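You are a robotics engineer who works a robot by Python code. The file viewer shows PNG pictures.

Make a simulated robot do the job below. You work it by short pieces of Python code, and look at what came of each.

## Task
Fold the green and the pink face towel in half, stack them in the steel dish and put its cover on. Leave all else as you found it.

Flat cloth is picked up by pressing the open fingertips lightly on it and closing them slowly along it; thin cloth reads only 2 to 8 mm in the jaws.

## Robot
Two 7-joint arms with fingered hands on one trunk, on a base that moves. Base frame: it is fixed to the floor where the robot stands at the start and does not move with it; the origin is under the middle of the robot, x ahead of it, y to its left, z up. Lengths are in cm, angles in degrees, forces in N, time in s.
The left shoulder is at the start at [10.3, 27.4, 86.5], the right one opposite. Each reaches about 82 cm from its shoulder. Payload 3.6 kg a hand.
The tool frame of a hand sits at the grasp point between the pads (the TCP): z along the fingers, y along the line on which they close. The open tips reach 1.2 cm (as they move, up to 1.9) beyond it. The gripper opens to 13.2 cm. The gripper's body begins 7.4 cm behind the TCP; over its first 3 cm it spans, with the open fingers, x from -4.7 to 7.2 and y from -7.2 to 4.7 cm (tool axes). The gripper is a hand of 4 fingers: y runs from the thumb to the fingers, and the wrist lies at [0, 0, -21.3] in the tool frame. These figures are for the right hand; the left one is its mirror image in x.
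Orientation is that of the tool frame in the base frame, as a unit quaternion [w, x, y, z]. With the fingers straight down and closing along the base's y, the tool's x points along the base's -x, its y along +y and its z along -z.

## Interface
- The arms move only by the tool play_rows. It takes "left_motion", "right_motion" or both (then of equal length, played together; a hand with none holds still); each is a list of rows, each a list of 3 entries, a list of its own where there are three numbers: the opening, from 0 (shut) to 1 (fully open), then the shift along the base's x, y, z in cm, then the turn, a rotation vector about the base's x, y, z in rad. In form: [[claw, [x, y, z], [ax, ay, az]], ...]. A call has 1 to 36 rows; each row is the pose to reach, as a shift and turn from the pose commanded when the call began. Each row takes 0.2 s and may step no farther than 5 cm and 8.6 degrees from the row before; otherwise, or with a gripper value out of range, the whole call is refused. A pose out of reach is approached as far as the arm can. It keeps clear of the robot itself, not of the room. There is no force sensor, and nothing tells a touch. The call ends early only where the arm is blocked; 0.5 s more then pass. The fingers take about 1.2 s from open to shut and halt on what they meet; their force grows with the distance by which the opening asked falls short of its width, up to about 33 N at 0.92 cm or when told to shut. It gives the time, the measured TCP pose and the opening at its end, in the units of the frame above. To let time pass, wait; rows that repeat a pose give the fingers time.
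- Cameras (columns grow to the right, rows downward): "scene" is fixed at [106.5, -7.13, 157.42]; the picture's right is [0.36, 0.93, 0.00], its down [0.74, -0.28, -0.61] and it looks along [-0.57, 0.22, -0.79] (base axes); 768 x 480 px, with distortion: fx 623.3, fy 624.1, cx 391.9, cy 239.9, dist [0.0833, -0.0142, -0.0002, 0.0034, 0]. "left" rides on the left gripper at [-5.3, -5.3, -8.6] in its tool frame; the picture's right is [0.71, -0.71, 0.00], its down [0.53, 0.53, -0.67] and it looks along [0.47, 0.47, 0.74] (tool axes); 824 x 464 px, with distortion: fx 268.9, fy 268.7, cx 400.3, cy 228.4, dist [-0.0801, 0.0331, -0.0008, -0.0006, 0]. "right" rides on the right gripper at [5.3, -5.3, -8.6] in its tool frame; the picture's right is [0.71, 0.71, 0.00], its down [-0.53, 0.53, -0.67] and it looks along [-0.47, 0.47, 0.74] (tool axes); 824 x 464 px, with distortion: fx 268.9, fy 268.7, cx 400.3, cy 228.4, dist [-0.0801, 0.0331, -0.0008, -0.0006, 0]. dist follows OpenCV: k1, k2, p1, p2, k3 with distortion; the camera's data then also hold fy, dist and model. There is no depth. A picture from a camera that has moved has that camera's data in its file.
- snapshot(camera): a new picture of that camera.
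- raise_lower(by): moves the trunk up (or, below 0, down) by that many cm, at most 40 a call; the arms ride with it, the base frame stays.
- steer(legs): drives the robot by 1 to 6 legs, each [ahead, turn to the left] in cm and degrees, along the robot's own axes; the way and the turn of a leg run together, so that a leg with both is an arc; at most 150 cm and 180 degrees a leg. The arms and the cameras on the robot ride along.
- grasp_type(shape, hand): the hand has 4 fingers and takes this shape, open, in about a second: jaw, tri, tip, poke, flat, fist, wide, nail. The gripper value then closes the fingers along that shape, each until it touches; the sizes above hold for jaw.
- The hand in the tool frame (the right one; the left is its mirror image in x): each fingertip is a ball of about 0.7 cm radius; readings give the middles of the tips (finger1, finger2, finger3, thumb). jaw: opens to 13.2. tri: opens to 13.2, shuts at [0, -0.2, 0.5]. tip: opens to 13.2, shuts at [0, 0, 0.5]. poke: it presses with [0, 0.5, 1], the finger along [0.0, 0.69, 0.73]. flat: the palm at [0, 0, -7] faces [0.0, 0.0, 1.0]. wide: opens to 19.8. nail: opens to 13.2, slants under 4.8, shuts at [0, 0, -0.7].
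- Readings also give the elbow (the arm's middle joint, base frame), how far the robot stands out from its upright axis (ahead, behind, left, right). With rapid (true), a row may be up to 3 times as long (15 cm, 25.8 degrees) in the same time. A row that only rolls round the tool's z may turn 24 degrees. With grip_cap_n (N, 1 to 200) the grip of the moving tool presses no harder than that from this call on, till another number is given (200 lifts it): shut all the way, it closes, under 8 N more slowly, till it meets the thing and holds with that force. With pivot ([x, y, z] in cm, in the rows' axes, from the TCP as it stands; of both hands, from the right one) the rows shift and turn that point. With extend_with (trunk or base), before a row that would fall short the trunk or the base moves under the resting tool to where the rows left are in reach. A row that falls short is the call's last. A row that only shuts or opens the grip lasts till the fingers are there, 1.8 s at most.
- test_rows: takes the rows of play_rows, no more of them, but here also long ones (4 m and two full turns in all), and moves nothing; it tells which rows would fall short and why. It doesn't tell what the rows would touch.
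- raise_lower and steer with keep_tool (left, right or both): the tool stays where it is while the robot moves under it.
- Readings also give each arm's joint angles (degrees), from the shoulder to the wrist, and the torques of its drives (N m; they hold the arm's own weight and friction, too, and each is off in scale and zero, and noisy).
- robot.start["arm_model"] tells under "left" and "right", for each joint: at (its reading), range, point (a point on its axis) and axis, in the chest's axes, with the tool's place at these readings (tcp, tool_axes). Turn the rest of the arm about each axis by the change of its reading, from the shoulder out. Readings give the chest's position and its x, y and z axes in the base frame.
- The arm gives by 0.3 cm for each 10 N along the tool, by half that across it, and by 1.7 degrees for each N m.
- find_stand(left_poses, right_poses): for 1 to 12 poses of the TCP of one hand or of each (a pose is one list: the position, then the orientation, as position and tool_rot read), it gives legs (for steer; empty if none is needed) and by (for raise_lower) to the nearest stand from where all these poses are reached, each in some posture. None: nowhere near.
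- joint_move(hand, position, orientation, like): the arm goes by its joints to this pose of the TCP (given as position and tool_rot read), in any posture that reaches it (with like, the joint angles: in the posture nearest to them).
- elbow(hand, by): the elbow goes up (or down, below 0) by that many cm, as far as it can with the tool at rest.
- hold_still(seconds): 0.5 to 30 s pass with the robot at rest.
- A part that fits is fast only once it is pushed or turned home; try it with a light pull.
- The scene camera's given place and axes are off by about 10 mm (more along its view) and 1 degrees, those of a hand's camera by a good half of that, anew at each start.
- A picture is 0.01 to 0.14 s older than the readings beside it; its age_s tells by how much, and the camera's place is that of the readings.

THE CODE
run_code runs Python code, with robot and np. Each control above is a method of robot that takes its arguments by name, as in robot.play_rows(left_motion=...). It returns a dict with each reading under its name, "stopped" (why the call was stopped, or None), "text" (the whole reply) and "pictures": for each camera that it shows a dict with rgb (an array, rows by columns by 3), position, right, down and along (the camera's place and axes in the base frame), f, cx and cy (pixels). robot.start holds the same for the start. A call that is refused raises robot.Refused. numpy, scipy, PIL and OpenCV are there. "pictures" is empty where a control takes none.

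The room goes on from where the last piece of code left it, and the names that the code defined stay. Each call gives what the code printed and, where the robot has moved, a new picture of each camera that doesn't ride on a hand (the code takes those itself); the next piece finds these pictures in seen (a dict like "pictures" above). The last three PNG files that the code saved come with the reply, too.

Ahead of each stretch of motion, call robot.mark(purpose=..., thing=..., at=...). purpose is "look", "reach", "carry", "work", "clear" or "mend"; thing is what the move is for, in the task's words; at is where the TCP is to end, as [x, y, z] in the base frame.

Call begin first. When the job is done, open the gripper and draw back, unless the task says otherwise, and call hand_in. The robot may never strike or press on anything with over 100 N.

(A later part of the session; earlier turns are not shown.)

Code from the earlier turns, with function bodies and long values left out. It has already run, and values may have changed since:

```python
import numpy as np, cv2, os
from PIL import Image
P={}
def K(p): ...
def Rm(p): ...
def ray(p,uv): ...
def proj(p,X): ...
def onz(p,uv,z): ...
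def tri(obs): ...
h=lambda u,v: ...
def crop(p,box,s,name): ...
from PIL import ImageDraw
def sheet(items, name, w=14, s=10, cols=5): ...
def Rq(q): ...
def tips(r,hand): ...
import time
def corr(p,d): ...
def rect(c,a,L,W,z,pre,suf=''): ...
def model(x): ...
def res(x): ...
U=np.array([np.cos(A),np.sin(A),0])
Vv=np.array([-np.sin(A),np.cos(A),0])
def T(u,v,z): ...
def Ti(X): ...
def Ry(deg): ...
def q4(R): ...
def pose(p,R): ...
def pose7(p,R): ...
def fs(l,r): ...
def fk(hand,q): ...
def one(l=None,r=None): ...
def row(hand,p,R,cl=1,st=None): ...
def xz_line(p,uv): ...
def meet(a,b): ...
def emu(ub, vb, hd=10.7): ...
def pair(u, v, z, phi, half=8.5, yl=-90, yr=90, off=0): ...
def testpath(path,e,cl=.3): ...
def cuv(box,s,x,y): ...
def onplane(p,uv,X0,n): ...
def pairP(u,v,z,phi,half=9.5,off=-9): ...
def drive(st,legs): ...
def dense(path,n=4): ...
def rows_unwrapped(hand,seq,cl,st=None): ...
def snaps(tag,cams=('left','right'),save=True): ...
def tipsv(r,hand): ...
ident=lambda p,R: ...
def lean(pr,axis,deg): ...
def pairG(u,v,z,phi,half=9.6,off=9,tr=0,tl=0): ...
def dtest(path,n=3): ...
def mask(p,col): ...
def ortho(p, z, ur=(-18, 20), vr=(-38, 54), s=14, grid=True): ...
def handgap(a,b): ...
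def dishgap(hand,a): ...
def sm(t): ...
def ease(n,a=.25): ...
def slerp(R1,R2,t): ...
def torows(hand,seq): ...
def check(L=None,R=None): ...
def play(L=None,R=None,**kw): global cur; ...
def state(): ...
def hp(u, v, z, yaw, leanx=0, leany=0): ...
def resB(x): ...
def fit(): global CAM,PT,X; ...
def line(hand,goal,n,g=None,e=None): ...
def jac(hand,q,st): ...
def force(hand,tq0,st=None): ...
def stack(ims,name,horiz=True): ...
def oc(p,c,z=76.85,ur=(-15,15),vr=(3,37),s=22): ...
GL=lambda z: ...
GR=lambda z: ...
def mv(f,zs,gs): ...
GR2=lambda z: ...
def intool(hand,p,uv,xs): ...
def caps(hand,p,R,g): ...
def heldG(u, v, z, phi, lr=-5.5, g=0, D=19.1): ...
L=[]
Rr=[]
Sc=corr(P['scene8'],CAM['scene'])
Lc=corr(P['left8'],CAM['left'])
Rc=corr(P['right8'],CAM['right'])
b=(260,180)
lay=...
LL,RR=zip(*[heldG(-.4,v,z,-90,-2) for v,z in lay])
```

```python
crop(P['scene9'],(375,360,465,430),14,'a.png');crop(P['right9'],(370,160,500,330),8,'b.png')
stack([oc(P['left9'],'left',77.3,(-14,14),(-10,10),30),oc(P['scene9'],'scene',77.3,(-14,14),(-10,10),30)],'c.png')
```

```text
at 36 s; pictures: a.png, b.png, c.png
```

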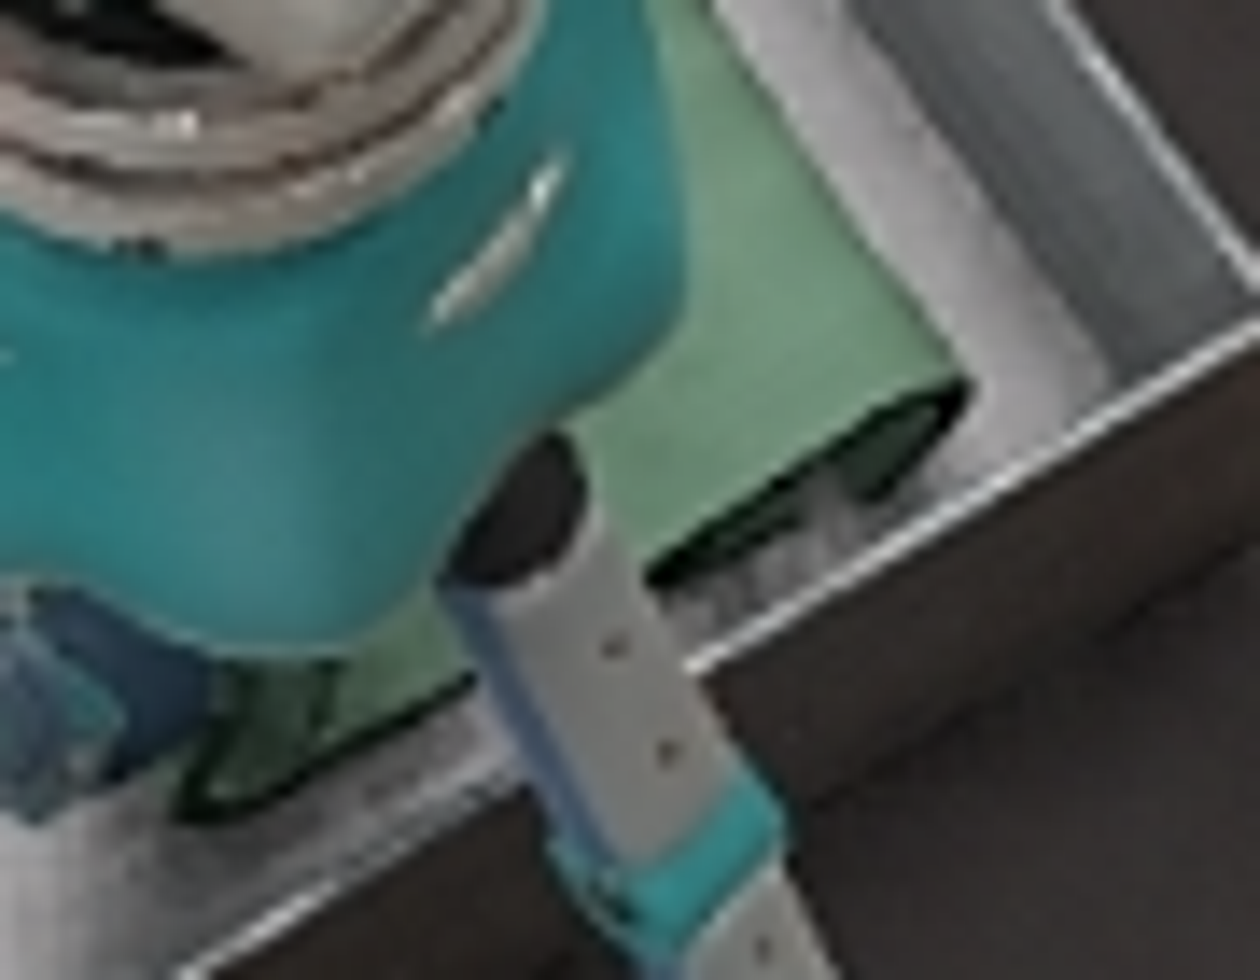

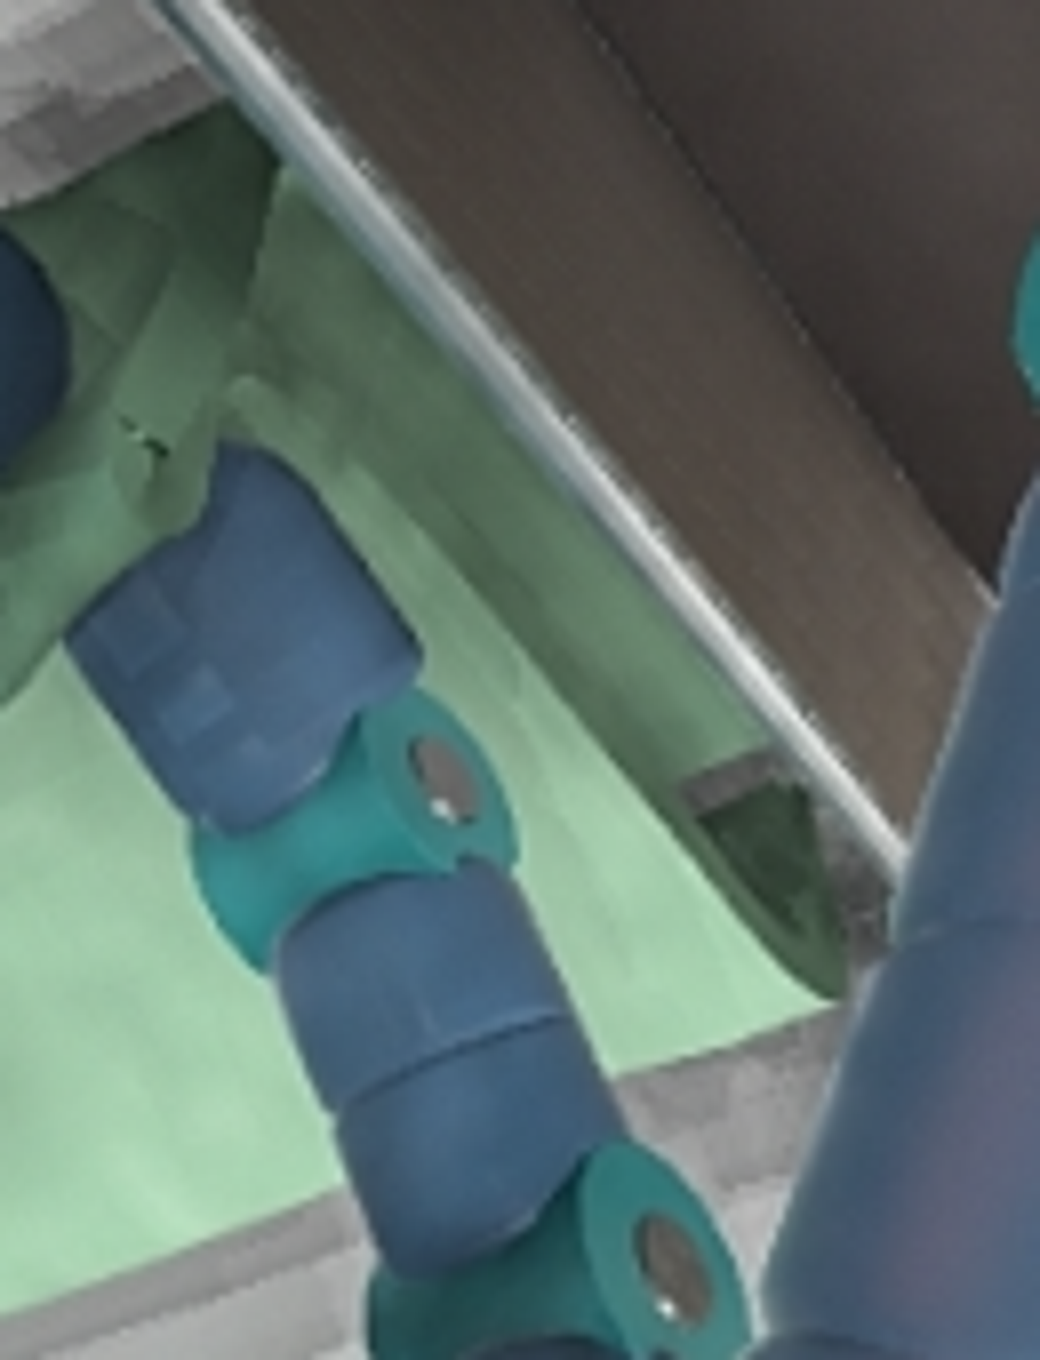

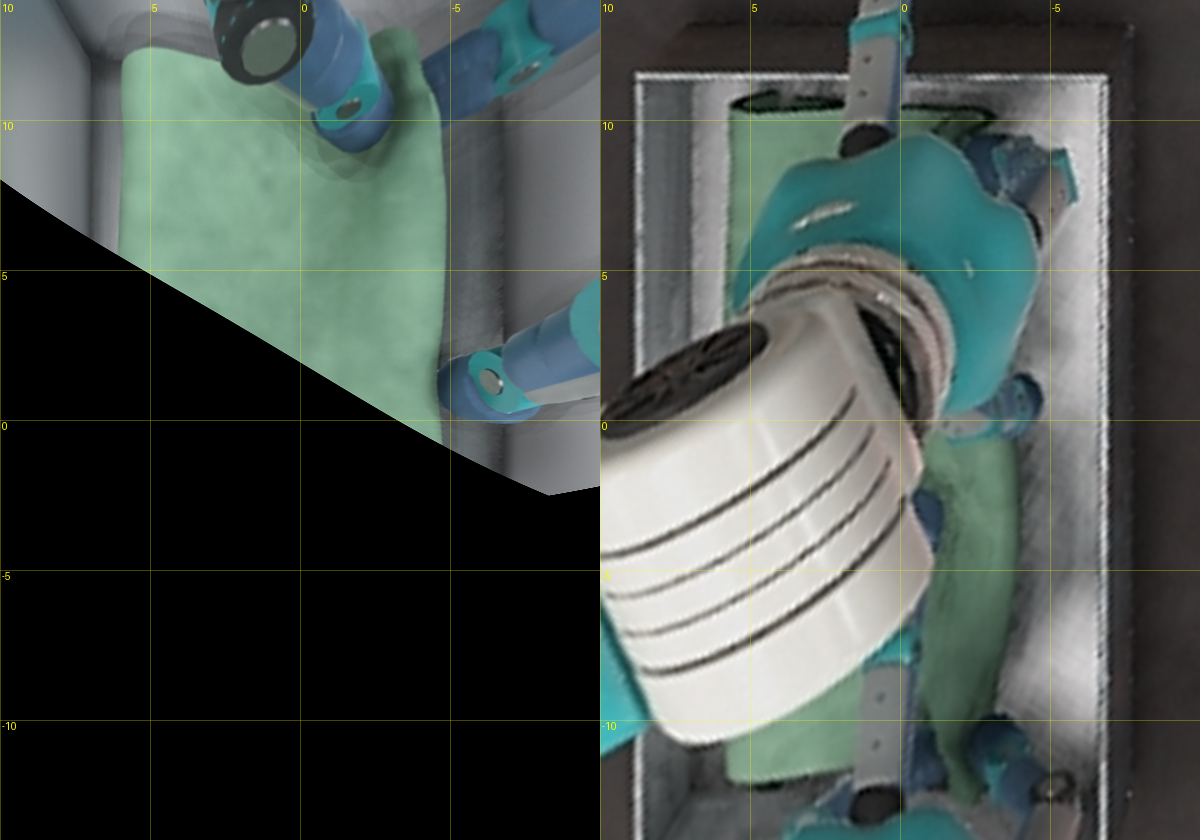

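```python
import shutil,importlib
print([ (x,shutil.which(x)) for x in('gcc','cc','clang','g++')],[(m,importlib.util.find_spec(m) is not None) for m in('numba','matplotlib')],os.cpu_count())
Sc=corr(P['scene9'],CAM['scene']);Rc=corr(P['right9'],CAM['right']);b=(375,360)
for nm,xy in[('hook tip',(872,492)),('hook apex',(962,388)),('top',(880,412)),('top2',(660,570)),('top3',(450,690)),('top4',(330,720)),('top5',(325,670)),('bottom edge',(800,522)),('bottom bend',(195,812)),('bottom up',(235,680))]:
    print(nm,Ti(onplane(Sc,cuv(b,14,*xy),T(10.9,0,0),U)))
b=(370,160)
for nm,xy in[('bottom edge',(740,752)),('hook tip',(800,785))]: print('R',nm,Ti(onz(Rc,cuv(b,8,*xy),76.8)))
for nm,xy in[('apex',(835,995)),('top',(700,850)),('top',(450,520))]: print('R',nm,Ti(onplane(Rc,cuv(b,8,*xy),T(-11.2,0,0),U)))
```

```text
[('gcc', None), ('cc', None), ('clang', None), ('g++', None)] [('numba', False), ('matplotlib', False)] 2
hook tip [10.9   4.23 77.28]
hook apex [10.9   5.2  78.47]
top [10.9   4.21 79.07]
top2 [10.9   1.73 78.47]
top3 [10.9  -0.64 78.64]
top4 [10.9  -1.97 79.61]
top5 [10.9  -2.04 80.79]
bottom edge [10.9   3.38 77.61]
bottom bend [10.9  -3.44 79.38]
bottom up [10.9  -3.   81.75]
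R bottom edge [-10.71   4.54  76.8 ]
R hook tip [-10.92   5.18  76.8 ]
R apex [-11.2    4.23  79.53]
R top [-11.2    2.24  79.56]
R top [-11.2   -0.67  79.04]
at 36 s; pictures: none, as the robot has not moved
```

```python
def sim(scn,Tend,shots,dt=4e-4,N=23):
    # scn: list of dicts: Lb, mu, muc, mis (bottom longer by), path [(t,v,z,tilt,gap)], floor ; z from the dish floor; tilt>0: wrist to -v
    B=len(scn);ds=22/(N-1);th=.4;g=981.
    Lb=np.array([s['Lb'] for s in scn])[:,None];mu=np.array([s['mu'] for s in scn])[:,None];muc=np.array([s['muc'] for s in scn])[:,None]
    kb=g*Lb**3/ds**3;ks=8e5;kc=2.5e5
    ts=np.arange(0,Tend,dt);PA=np.stack([np.stack([np.interp(ts,np.array(s['path'])[:,0],np.array(s['path'])[:,k]) for k in range(1,5)],1) for s in scn],1)
    kk=np.ones(500)/500;PA=np.apply_along_axis(lambda a:np.convolve(np.pad(a,(499,0),'edge'),kk,'valid'),0,PA)
    s_=np.arange(N)*ds-11-np.array([s['mis']/2 for s in scn])[:,None]  # <0 bottom layer
    loc=np.sign(s_)*np.minimum(abs(s_)*.8,.22)+1j*(1.2-abs(s_))
    pin=(abs(s_)>.9)&(abs(s_)<2.1)
    x=PA[0,:,0,None]+1j*PA[0,:,1,None]+loc*np.exp(1j*np.radians(PA[0,:,2,None]));v=np.zeros_like(x)
    I,J=np.meshgrid(np.arange(N),np.arange(N-1),indexing='ij');ok=(J<I-2)|(J>I+1);out=[]
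    def fr(vt,fn,m): return -vt*np.minimum(.45/dt,m*fn/(abs(vt)+1e-6))
    for n,t in enumerate(ts):
        F=np.full(x.shape,-1j*g)-3*v
        d=x[:,1:]-x[:,:-1];l=abs(d);e=d/l;dv=v[:,1:]-v[:,:-1];f=(ks*(l-ds)+200*(dv*e.conj()).real)*e;F[:,:-1]+=f;F[:,1:]-=f
        a=np.angle(e[:,1:]/e[:,:-1]);w=(dv*e.conj()).imag/l;M=kb*(a+.02*(w[:,1:]-w[:,:-1]))
        f1=M*1j*e[:,:-1]/l[:,:-1];f2=M*1j*e[:,1:]/l[:,1:];F[:,:-2]-=f1;F[:,1:-1]+=f1+f2;F[:,2:]-=f2
        c=PA[n,:,0,None]+1j*PA[n,:,1,None];rot=np.exp(1j*np.radians(PA[n,:,2,None]));gap=PA[n,:,3,None]
        vc=(c-(PA[max(n-1,0),:,0,None]+1j*PA[max(n-1,0),:,1,None]))/dt
        F+=(pin&(gap<.1))*(2e5*(c+loc*rot-x)-300*(v-vc))
        def contact(pen,nrm,vel,m):
            vn=(vel*nrm.conj()).real;fn=np.maximum(0,kc*pen-200*vn)*(pen>0);return fn*nrm+fr(vel-vn*nrm,fn,m)
        F+=contact(th/2-x.imag,np.full(x.shape,1j),v,mu)
        for sg in(1,-1):
            q=sg*7.35+1j*np.minimum(x.imag,4.5);dd=x-q;F+=contact(.45-abs(dd),dd/(abs(dd)+1e-9),v,mu)
            p0=c+rot*(sg*(1.12+gap/2)-.35j);p1=c+rot*(sg*(3.9+gap/6)+3.5j);u=np.clip(((x-p0)*(p1-p0).conj()).real/abs(p1-p0)**2,0,1);dd=x-p0-u*(p1-p0);F+=contact(.9-abs(dd),dd/(abs(dd)+1e-9),v-vc,1.)
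        if n%25==0:
            bb,ii,jj=np.nonzero((abs(x[:,:,None]-(x[:,None,1:]+x[:,None,:-1])/2)<1.6)&ok)
        if len(bb):
            A_=x[bb,jj];D=d[bb,jj];u=np.clip(((x[bb,ii]-A_)*D.conj()).real/abs(D)**2,0,1);dd=x[bb,ii]-A_-u*D;k=abs(dd)<th
            b_,i_,j_,u,dd=bb[k],ii[k],jj[k],u[k],dd[k]
            f=.4*contact(th-abs(dd),dd/(abs(dd)+1e-9),v[b_,i_]-v[b_,j_]*(1-u)-v[b_,j_+1]*u,muc[b_,0])
            np.add.at(F,(b_,i_),f);np.add.at(F,(b_,j_),-f*(1-u));np.add.at(F,(b_,j_+1),-f*u)
        v+=F*dt;x+=v*dt
        if any(abs(t-s)<dt/2 for s in shots): out.append((x.copy(),PA[n].copy()))
    return out
def show(out,scn,name,s=11):
    W,H=20*s,15*s;im=Image.new('RGB',(W*len(out),H*len(scn)),'white');d=ImageDraw.Draw(im)
    for k,(x,pa) in enumerate(out):
        for b in range(len(scn)):
            f=lambda z:(k*W+(z.real+9)*s,b*H+H-(z.imag+.5)*s)
            d.line([f(z) for z in(-7.3+4.8j,-7.3+0j,7.3+0j,7.3+4.8j)],fill='gray',width=2)
            c=pa[b,0]+1j*pa[b,1];rot=np.exp(1j*np.radians(pa[b,2]))
            for sg in(1,-1): d.line([f(c+rot*(sg*(1.12+pa[b,3]/2)-.35j)),f(c+rot*(sg*(3.9+pa[b,3]/6)+3.5j))],fill='lightblue',width=int(1.5*s))
            n=x.shape[1]//2;d.line([f(z) for z in x[b,:n+1]],fill='blue',width=3);d.line([f(z) for z in x[b,n:]],fill='green',width=3)
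            d.text((k*W+2,b*H+2),f"{scn[b].get('nm','')} Lb{scn[b]['Lb']} mu{scn[b]['mu']} top-bot {(x[b,-1]-x[b,0]).real:.1f}",fill='black')
    im.save(name)
p0=[(0,5.8,12,0,0),(.5,5.8,12,0,0)]+[(.7+.2*i,v-.1,z+.2-76.55,0,0) for i,(v,z) in enumerate(lay)]+[(3.1,-2.35,3.25,0,0),(3.6,-2.0,3.6,0,1.8),(4.2,-2,9,0,1.8)]
scn=[dict(Lb=Lb,mu=mu,muc=mu,mis=-.5,path=p0) for Lb in(.8,1.2,1.7,2.3) for mu in(.5,1.)]
t0=time.time();out=sim(scn,4.8,[.5,1.4,2,3,3.8,4.7]);print(time.time()-t0);show(out,scn,'a.png')
```

```text
15.365489959716797
at 36 s; pictures: a.png
```

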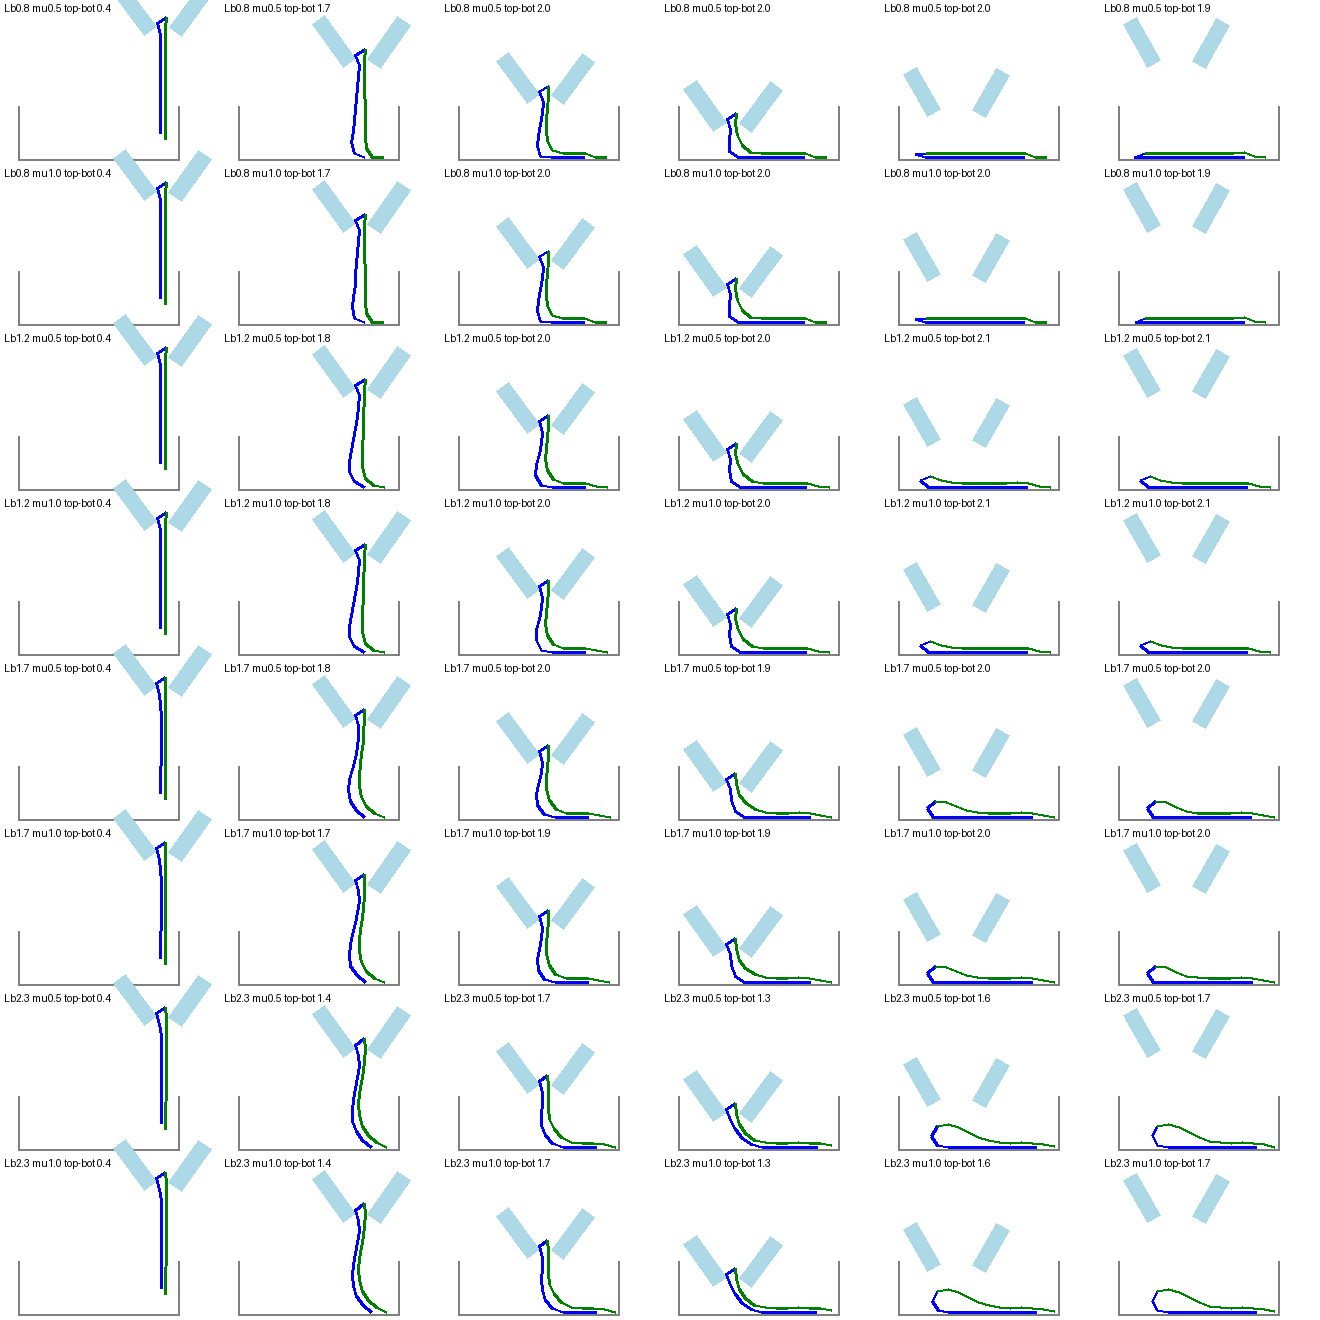

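```python
def brush(end,tilt,zb=7.5,rel=(.3,.4)):
    v,z=end
    return [(0,9.5,12,0,0),(.3,9.5,12,0,0),(.9,4,zb+1.5,0,0),(1.5,0.5,zb,tilt*.5,0),(2.3,v,z,tilt,0),(2.8,v,z,tilt,0),(3.3,v+rel[0],z+rel[1],tilt,1.8),(3.9,v+rel[0],10,tilt,1.8)]
scn=[]
for nm,end,tilt in[('low',(-2.6,3.2),0),('mid',(-3.8,4.3),0),('hi',(-4.6,5.5),0),('hi t25',(-4,5.6),25),('t35',(-3.5,6),35),('in-30',(-5,2.6),-30)]:
    for Lb in(1.0,1.5): scn.append(dict(nm=nm,Lb=Lb,mu=.7,muc=.7,mis=-.4,path=brush(end,tilt)))
out=sim(scn,4.4,[1,1.6,2.1,2.8,3.35,4.3]);show(out,scn,'a.png',s=10)
print([(s['nm'],s['Lb'],x.real.min().round(1),x[0].real.round(1),x[-1].real.round(1),x.imag.max().round(1)) for s,x in zip(scn,out[-1][0])])
```

```text
[('low', 1.0, np.float64(-2.2), np.float64(7.8), np.float64(8.8), np.float64(1.2)), ('low', 1.5, np.float64(-2.1), np.float64(7.9), np.float64(8.8), np.float64(1.4)), ('mid', 1.0, np.float64(-6.9), np.float64(-1.3), np.float64(7.8), np.float64(1.6)), ('mid', 1.5, np.float64(-6.8), np.float64(-0.4), np.float64(7.9), np.float64(1.5)), ('hi', 1.0, np.float64(-6.9), np.float64(0.9), np.float64(2.8), np.float64(1.7)), ('hi', 1.5, np.float64(-6.9), np.float64(2.1), np.float64(4.0), np.float64(2.3)), ('hi t25', 1.0, np.float64(-5.5), np.float64(1.4), np.float64(2.9), np.float64(1.6)), ('hi t25', 1.5, np.float64(-6.9), np.float64(2.6), np.float64(4.4), np.float64(1.8)), ('t35', 1.0, np.float64(-5.3), np.float64(1.7), np.float64(3.0), np.float64(1.6)), ('t35', 1.5, np.float64(-6.9), np.float64(2.7), np.float64(4.3), np.float64(1.8)), ('in-30', 1.0, np.float64(-6.9), np.float64(-1.9), np.float64(3.6), np.float64(2.5)), ('in-30', 1.5, np.float64(-6.9), np.float64(2.6), np.float64(4.6), np.float64(1.7))]
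at 36 s; pictures: a.png
```

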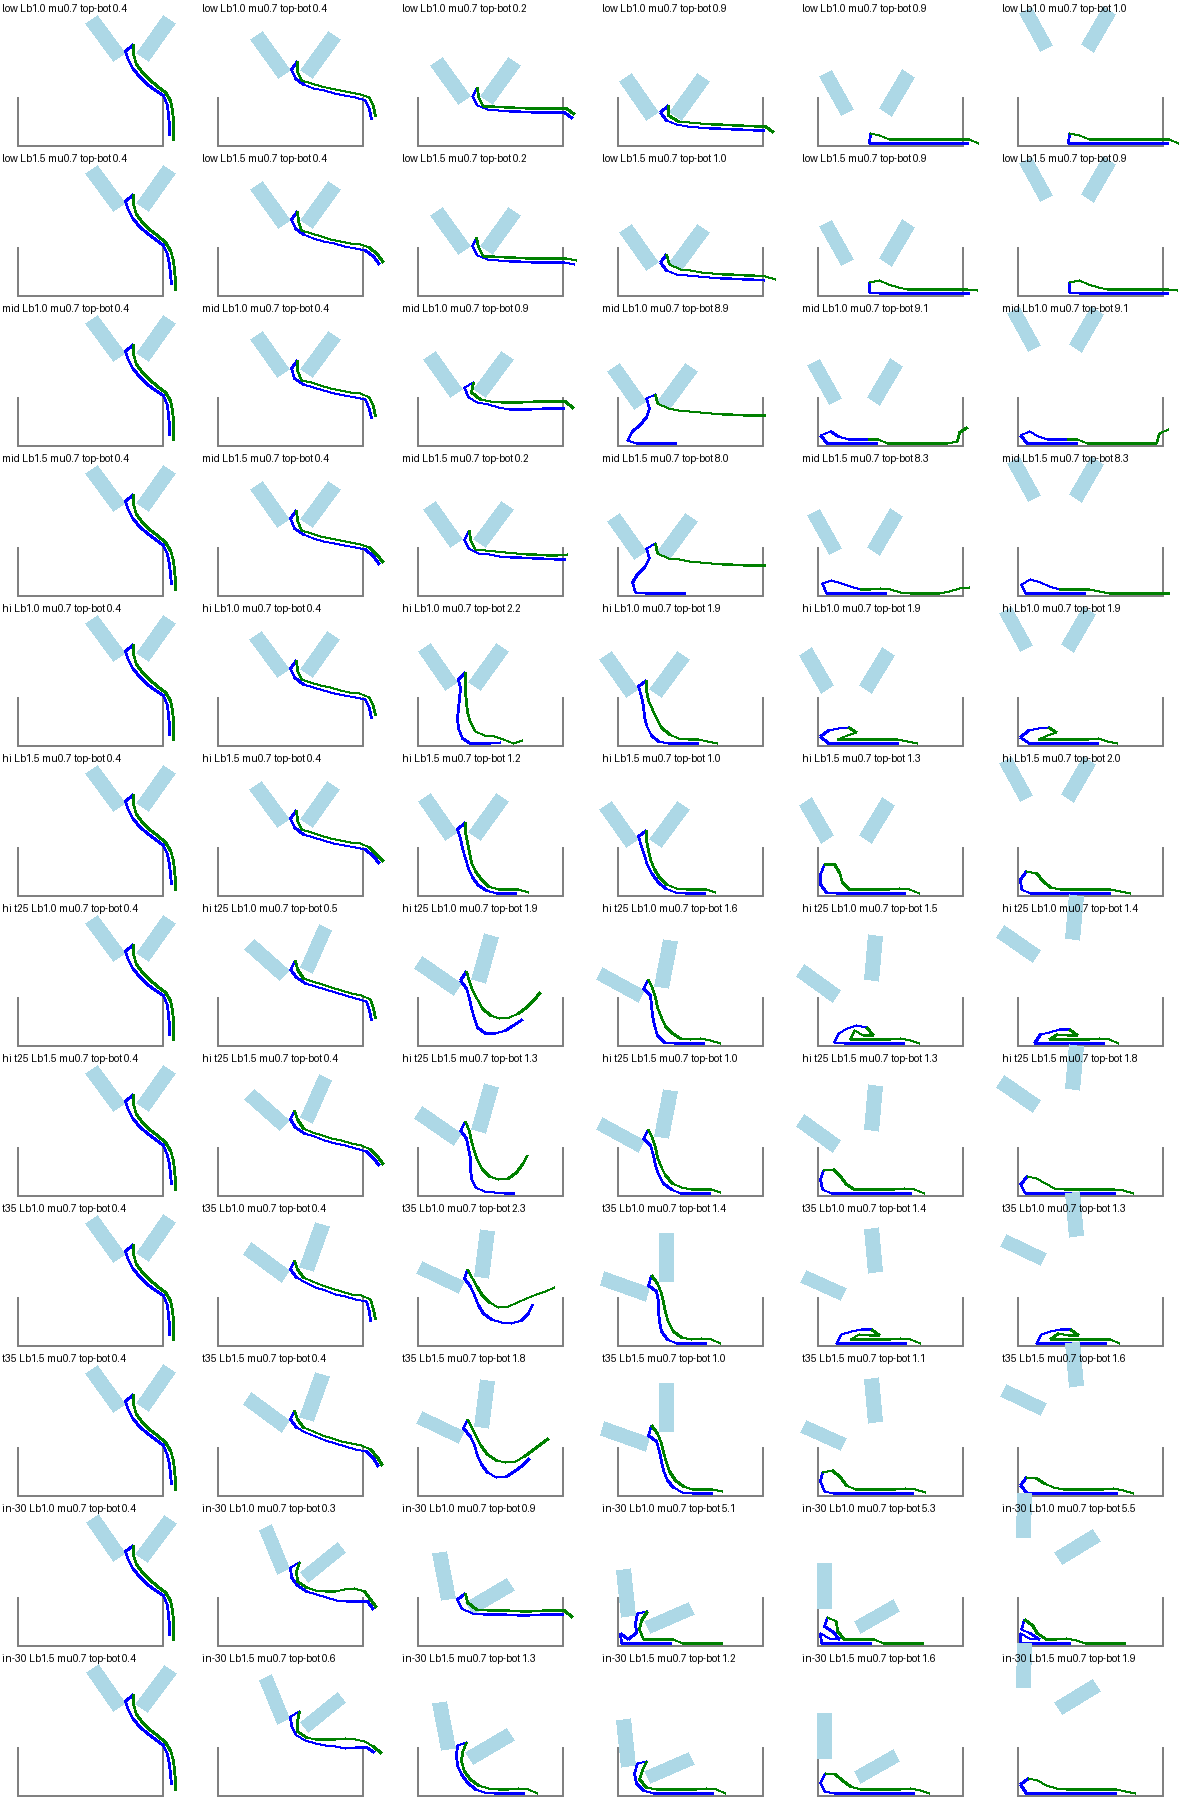

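```python
rel=[(-2.25,79.3,0),(-1.95,79.3,.15),(-1.75,79.5,.21),(-1.7,80.2,.21),(-1.5,81.2,.21),(-1.1,82.0,.21)]
LL,RR=zip(*[heldG(-.4,v,z,-90,-2,g) for v,z,g in rel]);check(list(LL),list(RR))
robot.mark(purpose='clear',thing='green face towel',at=list(map(float,LL[-1][0])))
play(list(LL),list(RR));snaps('10');snaps('10',['scene'],False);crop(P['scene10'],(260,180,520,470),4,'c.png')
```

```text
left step 1.02 0.0 dish gap [0.9 0.9 1.  1.4 2.  2.2]
right step 1.02 0.0 dish gap [0.8 0.7 0.9 1.2 1.5 1.6]
hand gap [2.7 1.8 1.8 1.8 1.8 1.8]
every row is in reach
t 37.8 stopped None
left [ 9.05 -1.18 82.08] err [-0.09 -0.1   0.08] [-0.05  0.22  0.06] gap 2.81 
  tips [[-9.59, -0.1, -0.92], [0.0, 2.08, 0.52], [9.23, 0.0, -0.52], [-0.01, -2.01, 0.43]] 
  tq [15.18, 4.02, 4.69, -1.69, 0.02, -0.03, 0.03] q [128.2, 29.8, -80.7, 64.9, 113.0, -96.9, -11.4]
right [-9.92 -1.09 82.13] err [0.02 0.02 0.25] [ 0.02  0.03 -0.37] gap 2.75 
  tips [[9.59, 0.03, -0.91], [0.05, 2.06, 0.51], [-9.59, -0.06, -0.89], [0.05, -2.05, 0.52]] 
  tq [10.27, 3.82, 4.37, -2.65, 0.07, 0.01, -0.02] q [143.1, 38.1, -84.6, 107.0, 125.6, -79.9, -3.4]
at 38 s; pictures: scene, left.png, right.png, c.png
```

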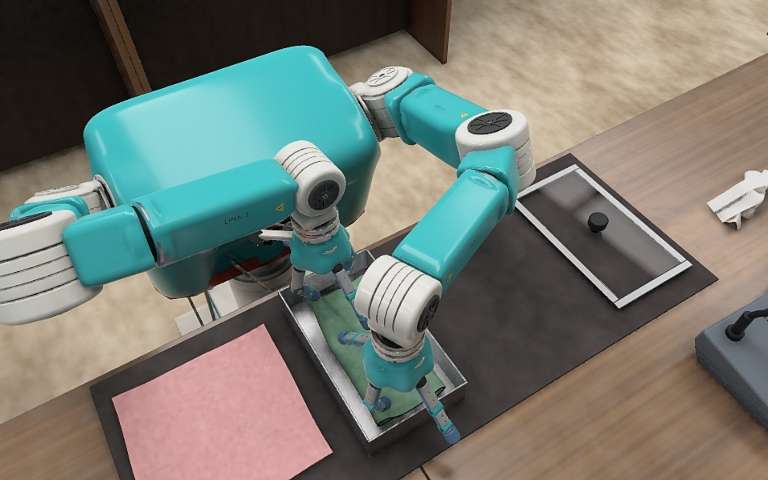

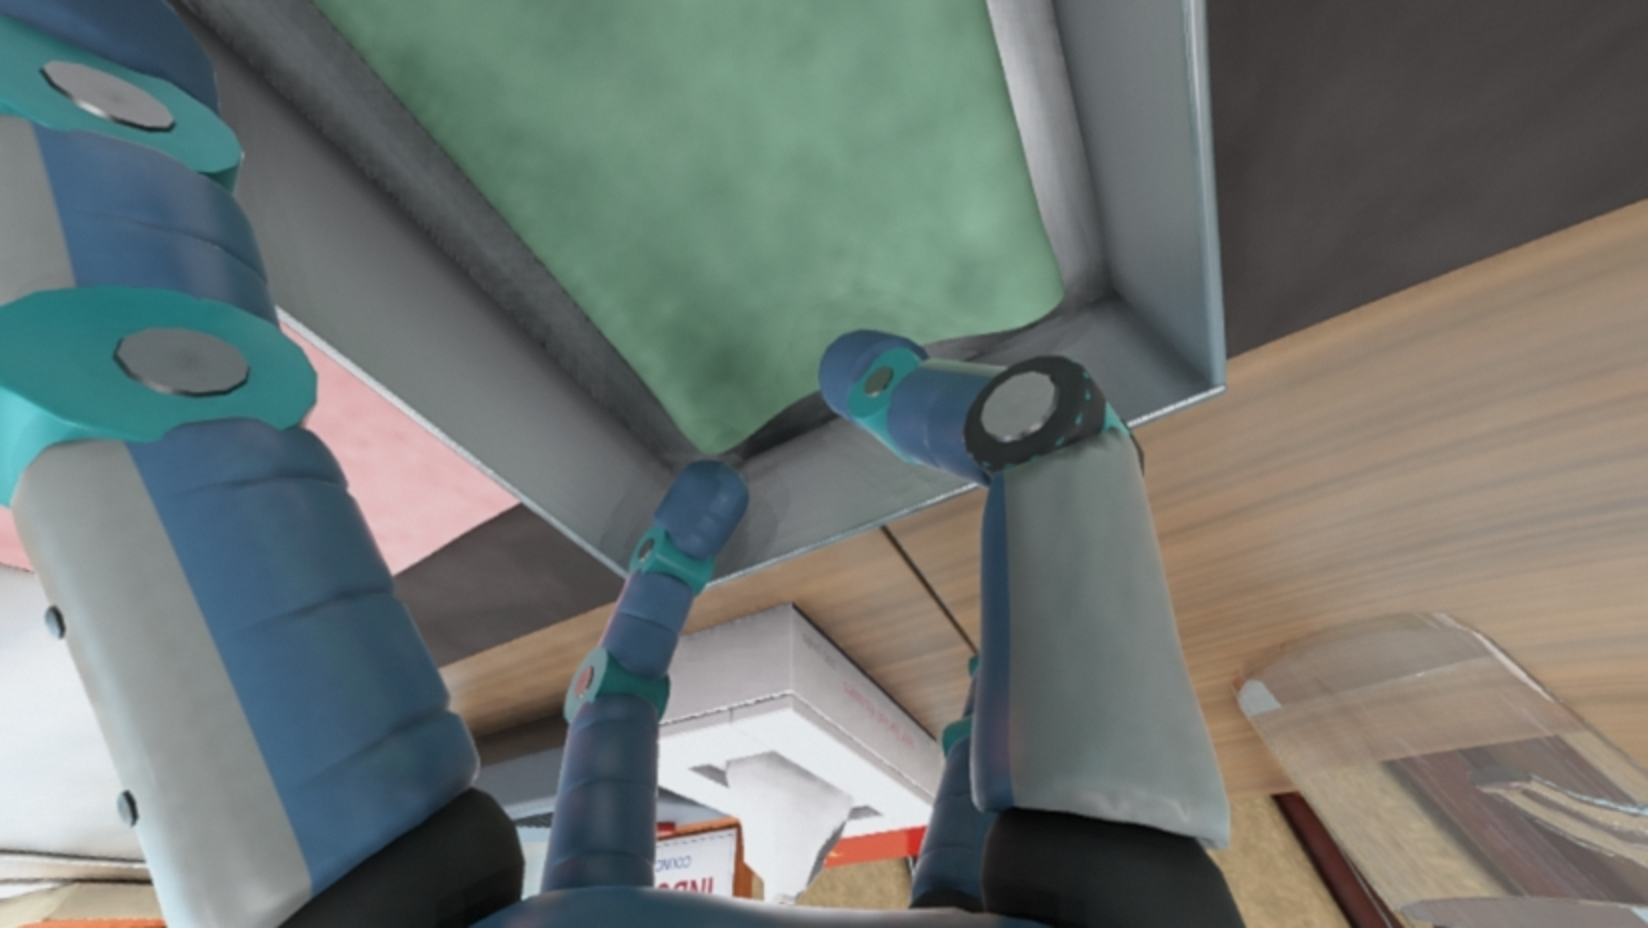

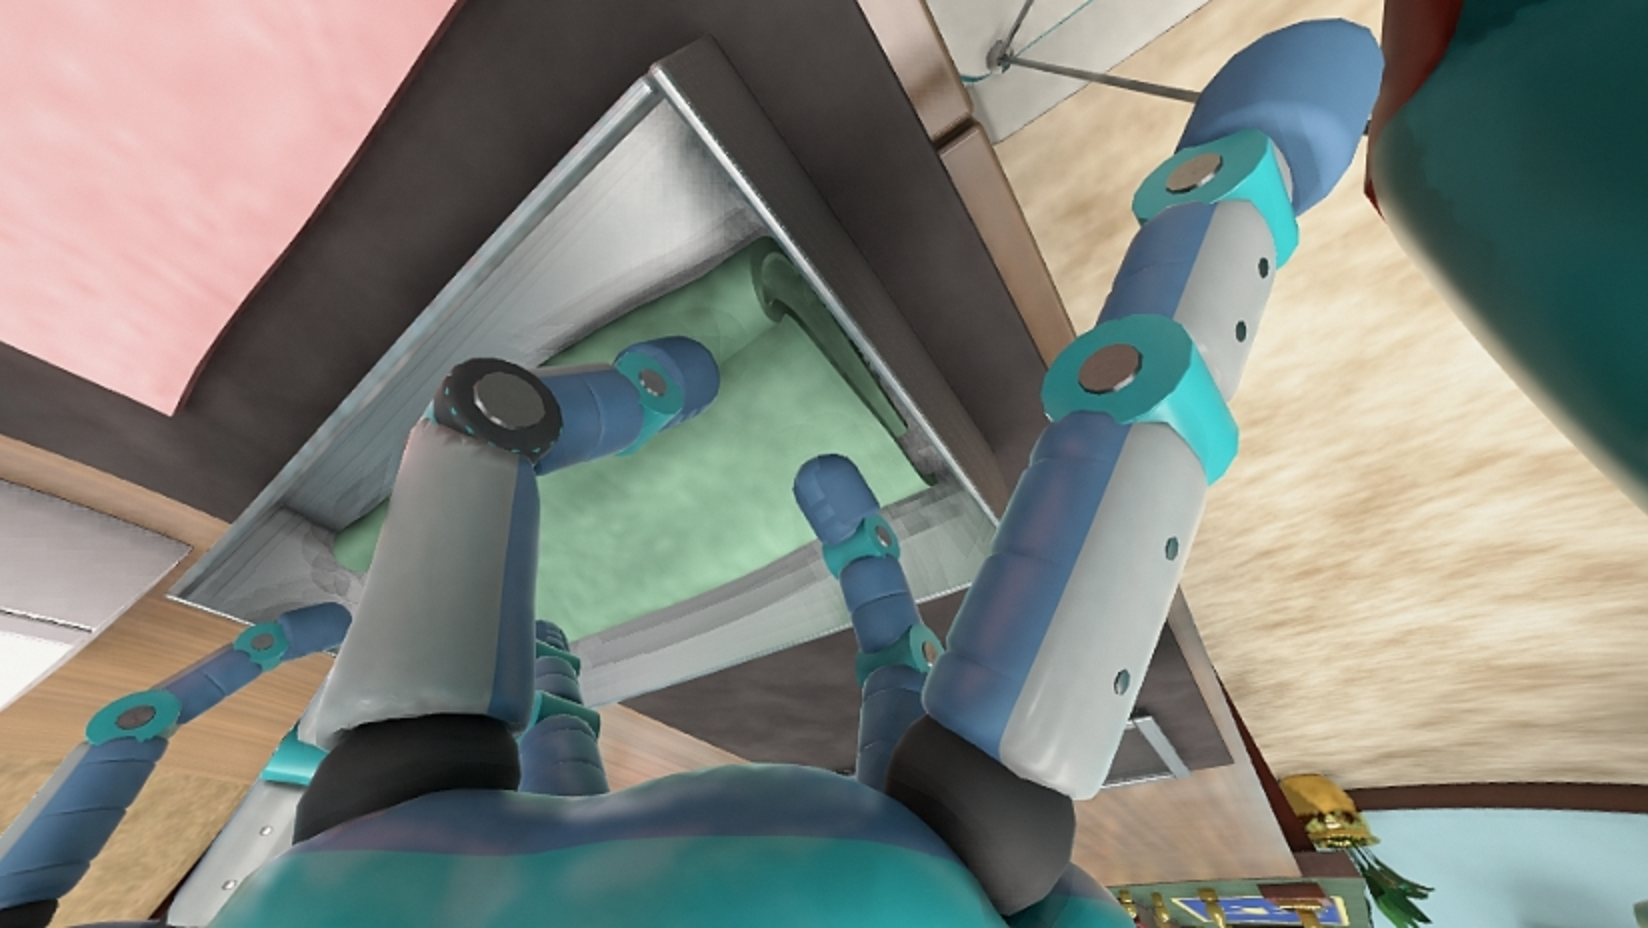

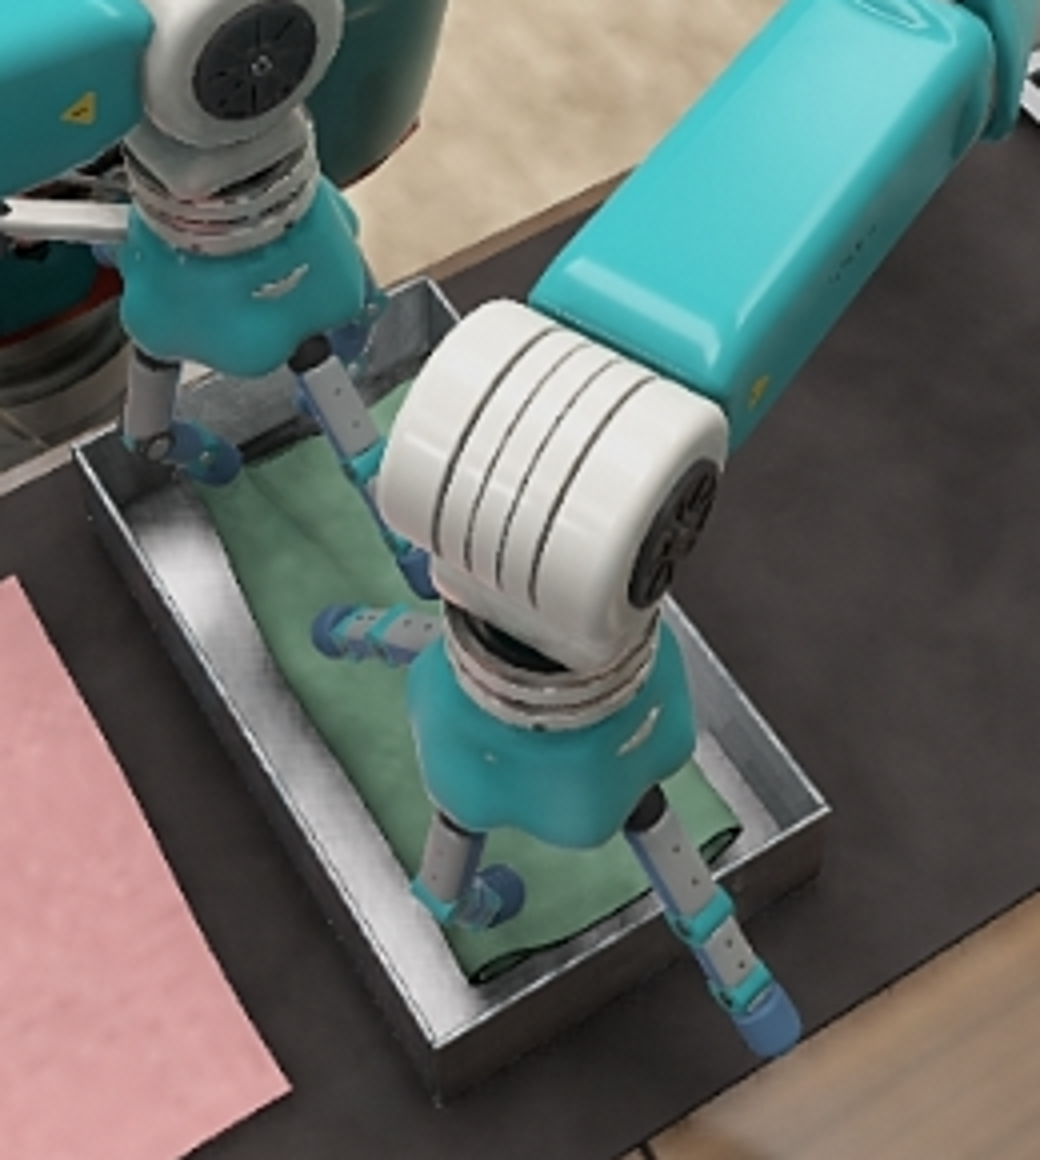

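```python
crop(P['scene10'],(365,365,465,435),13,'a.png');crop(P['right10'],(350,100,500,270),7,'b.png')
stack([oc(P[c+'10'],c,77.1,(-14,14),(-9,9),28) for c in('left','scene','right')],'c.png')
```

```text
at 38 s; pictures: a.png, b.png, c.png
```

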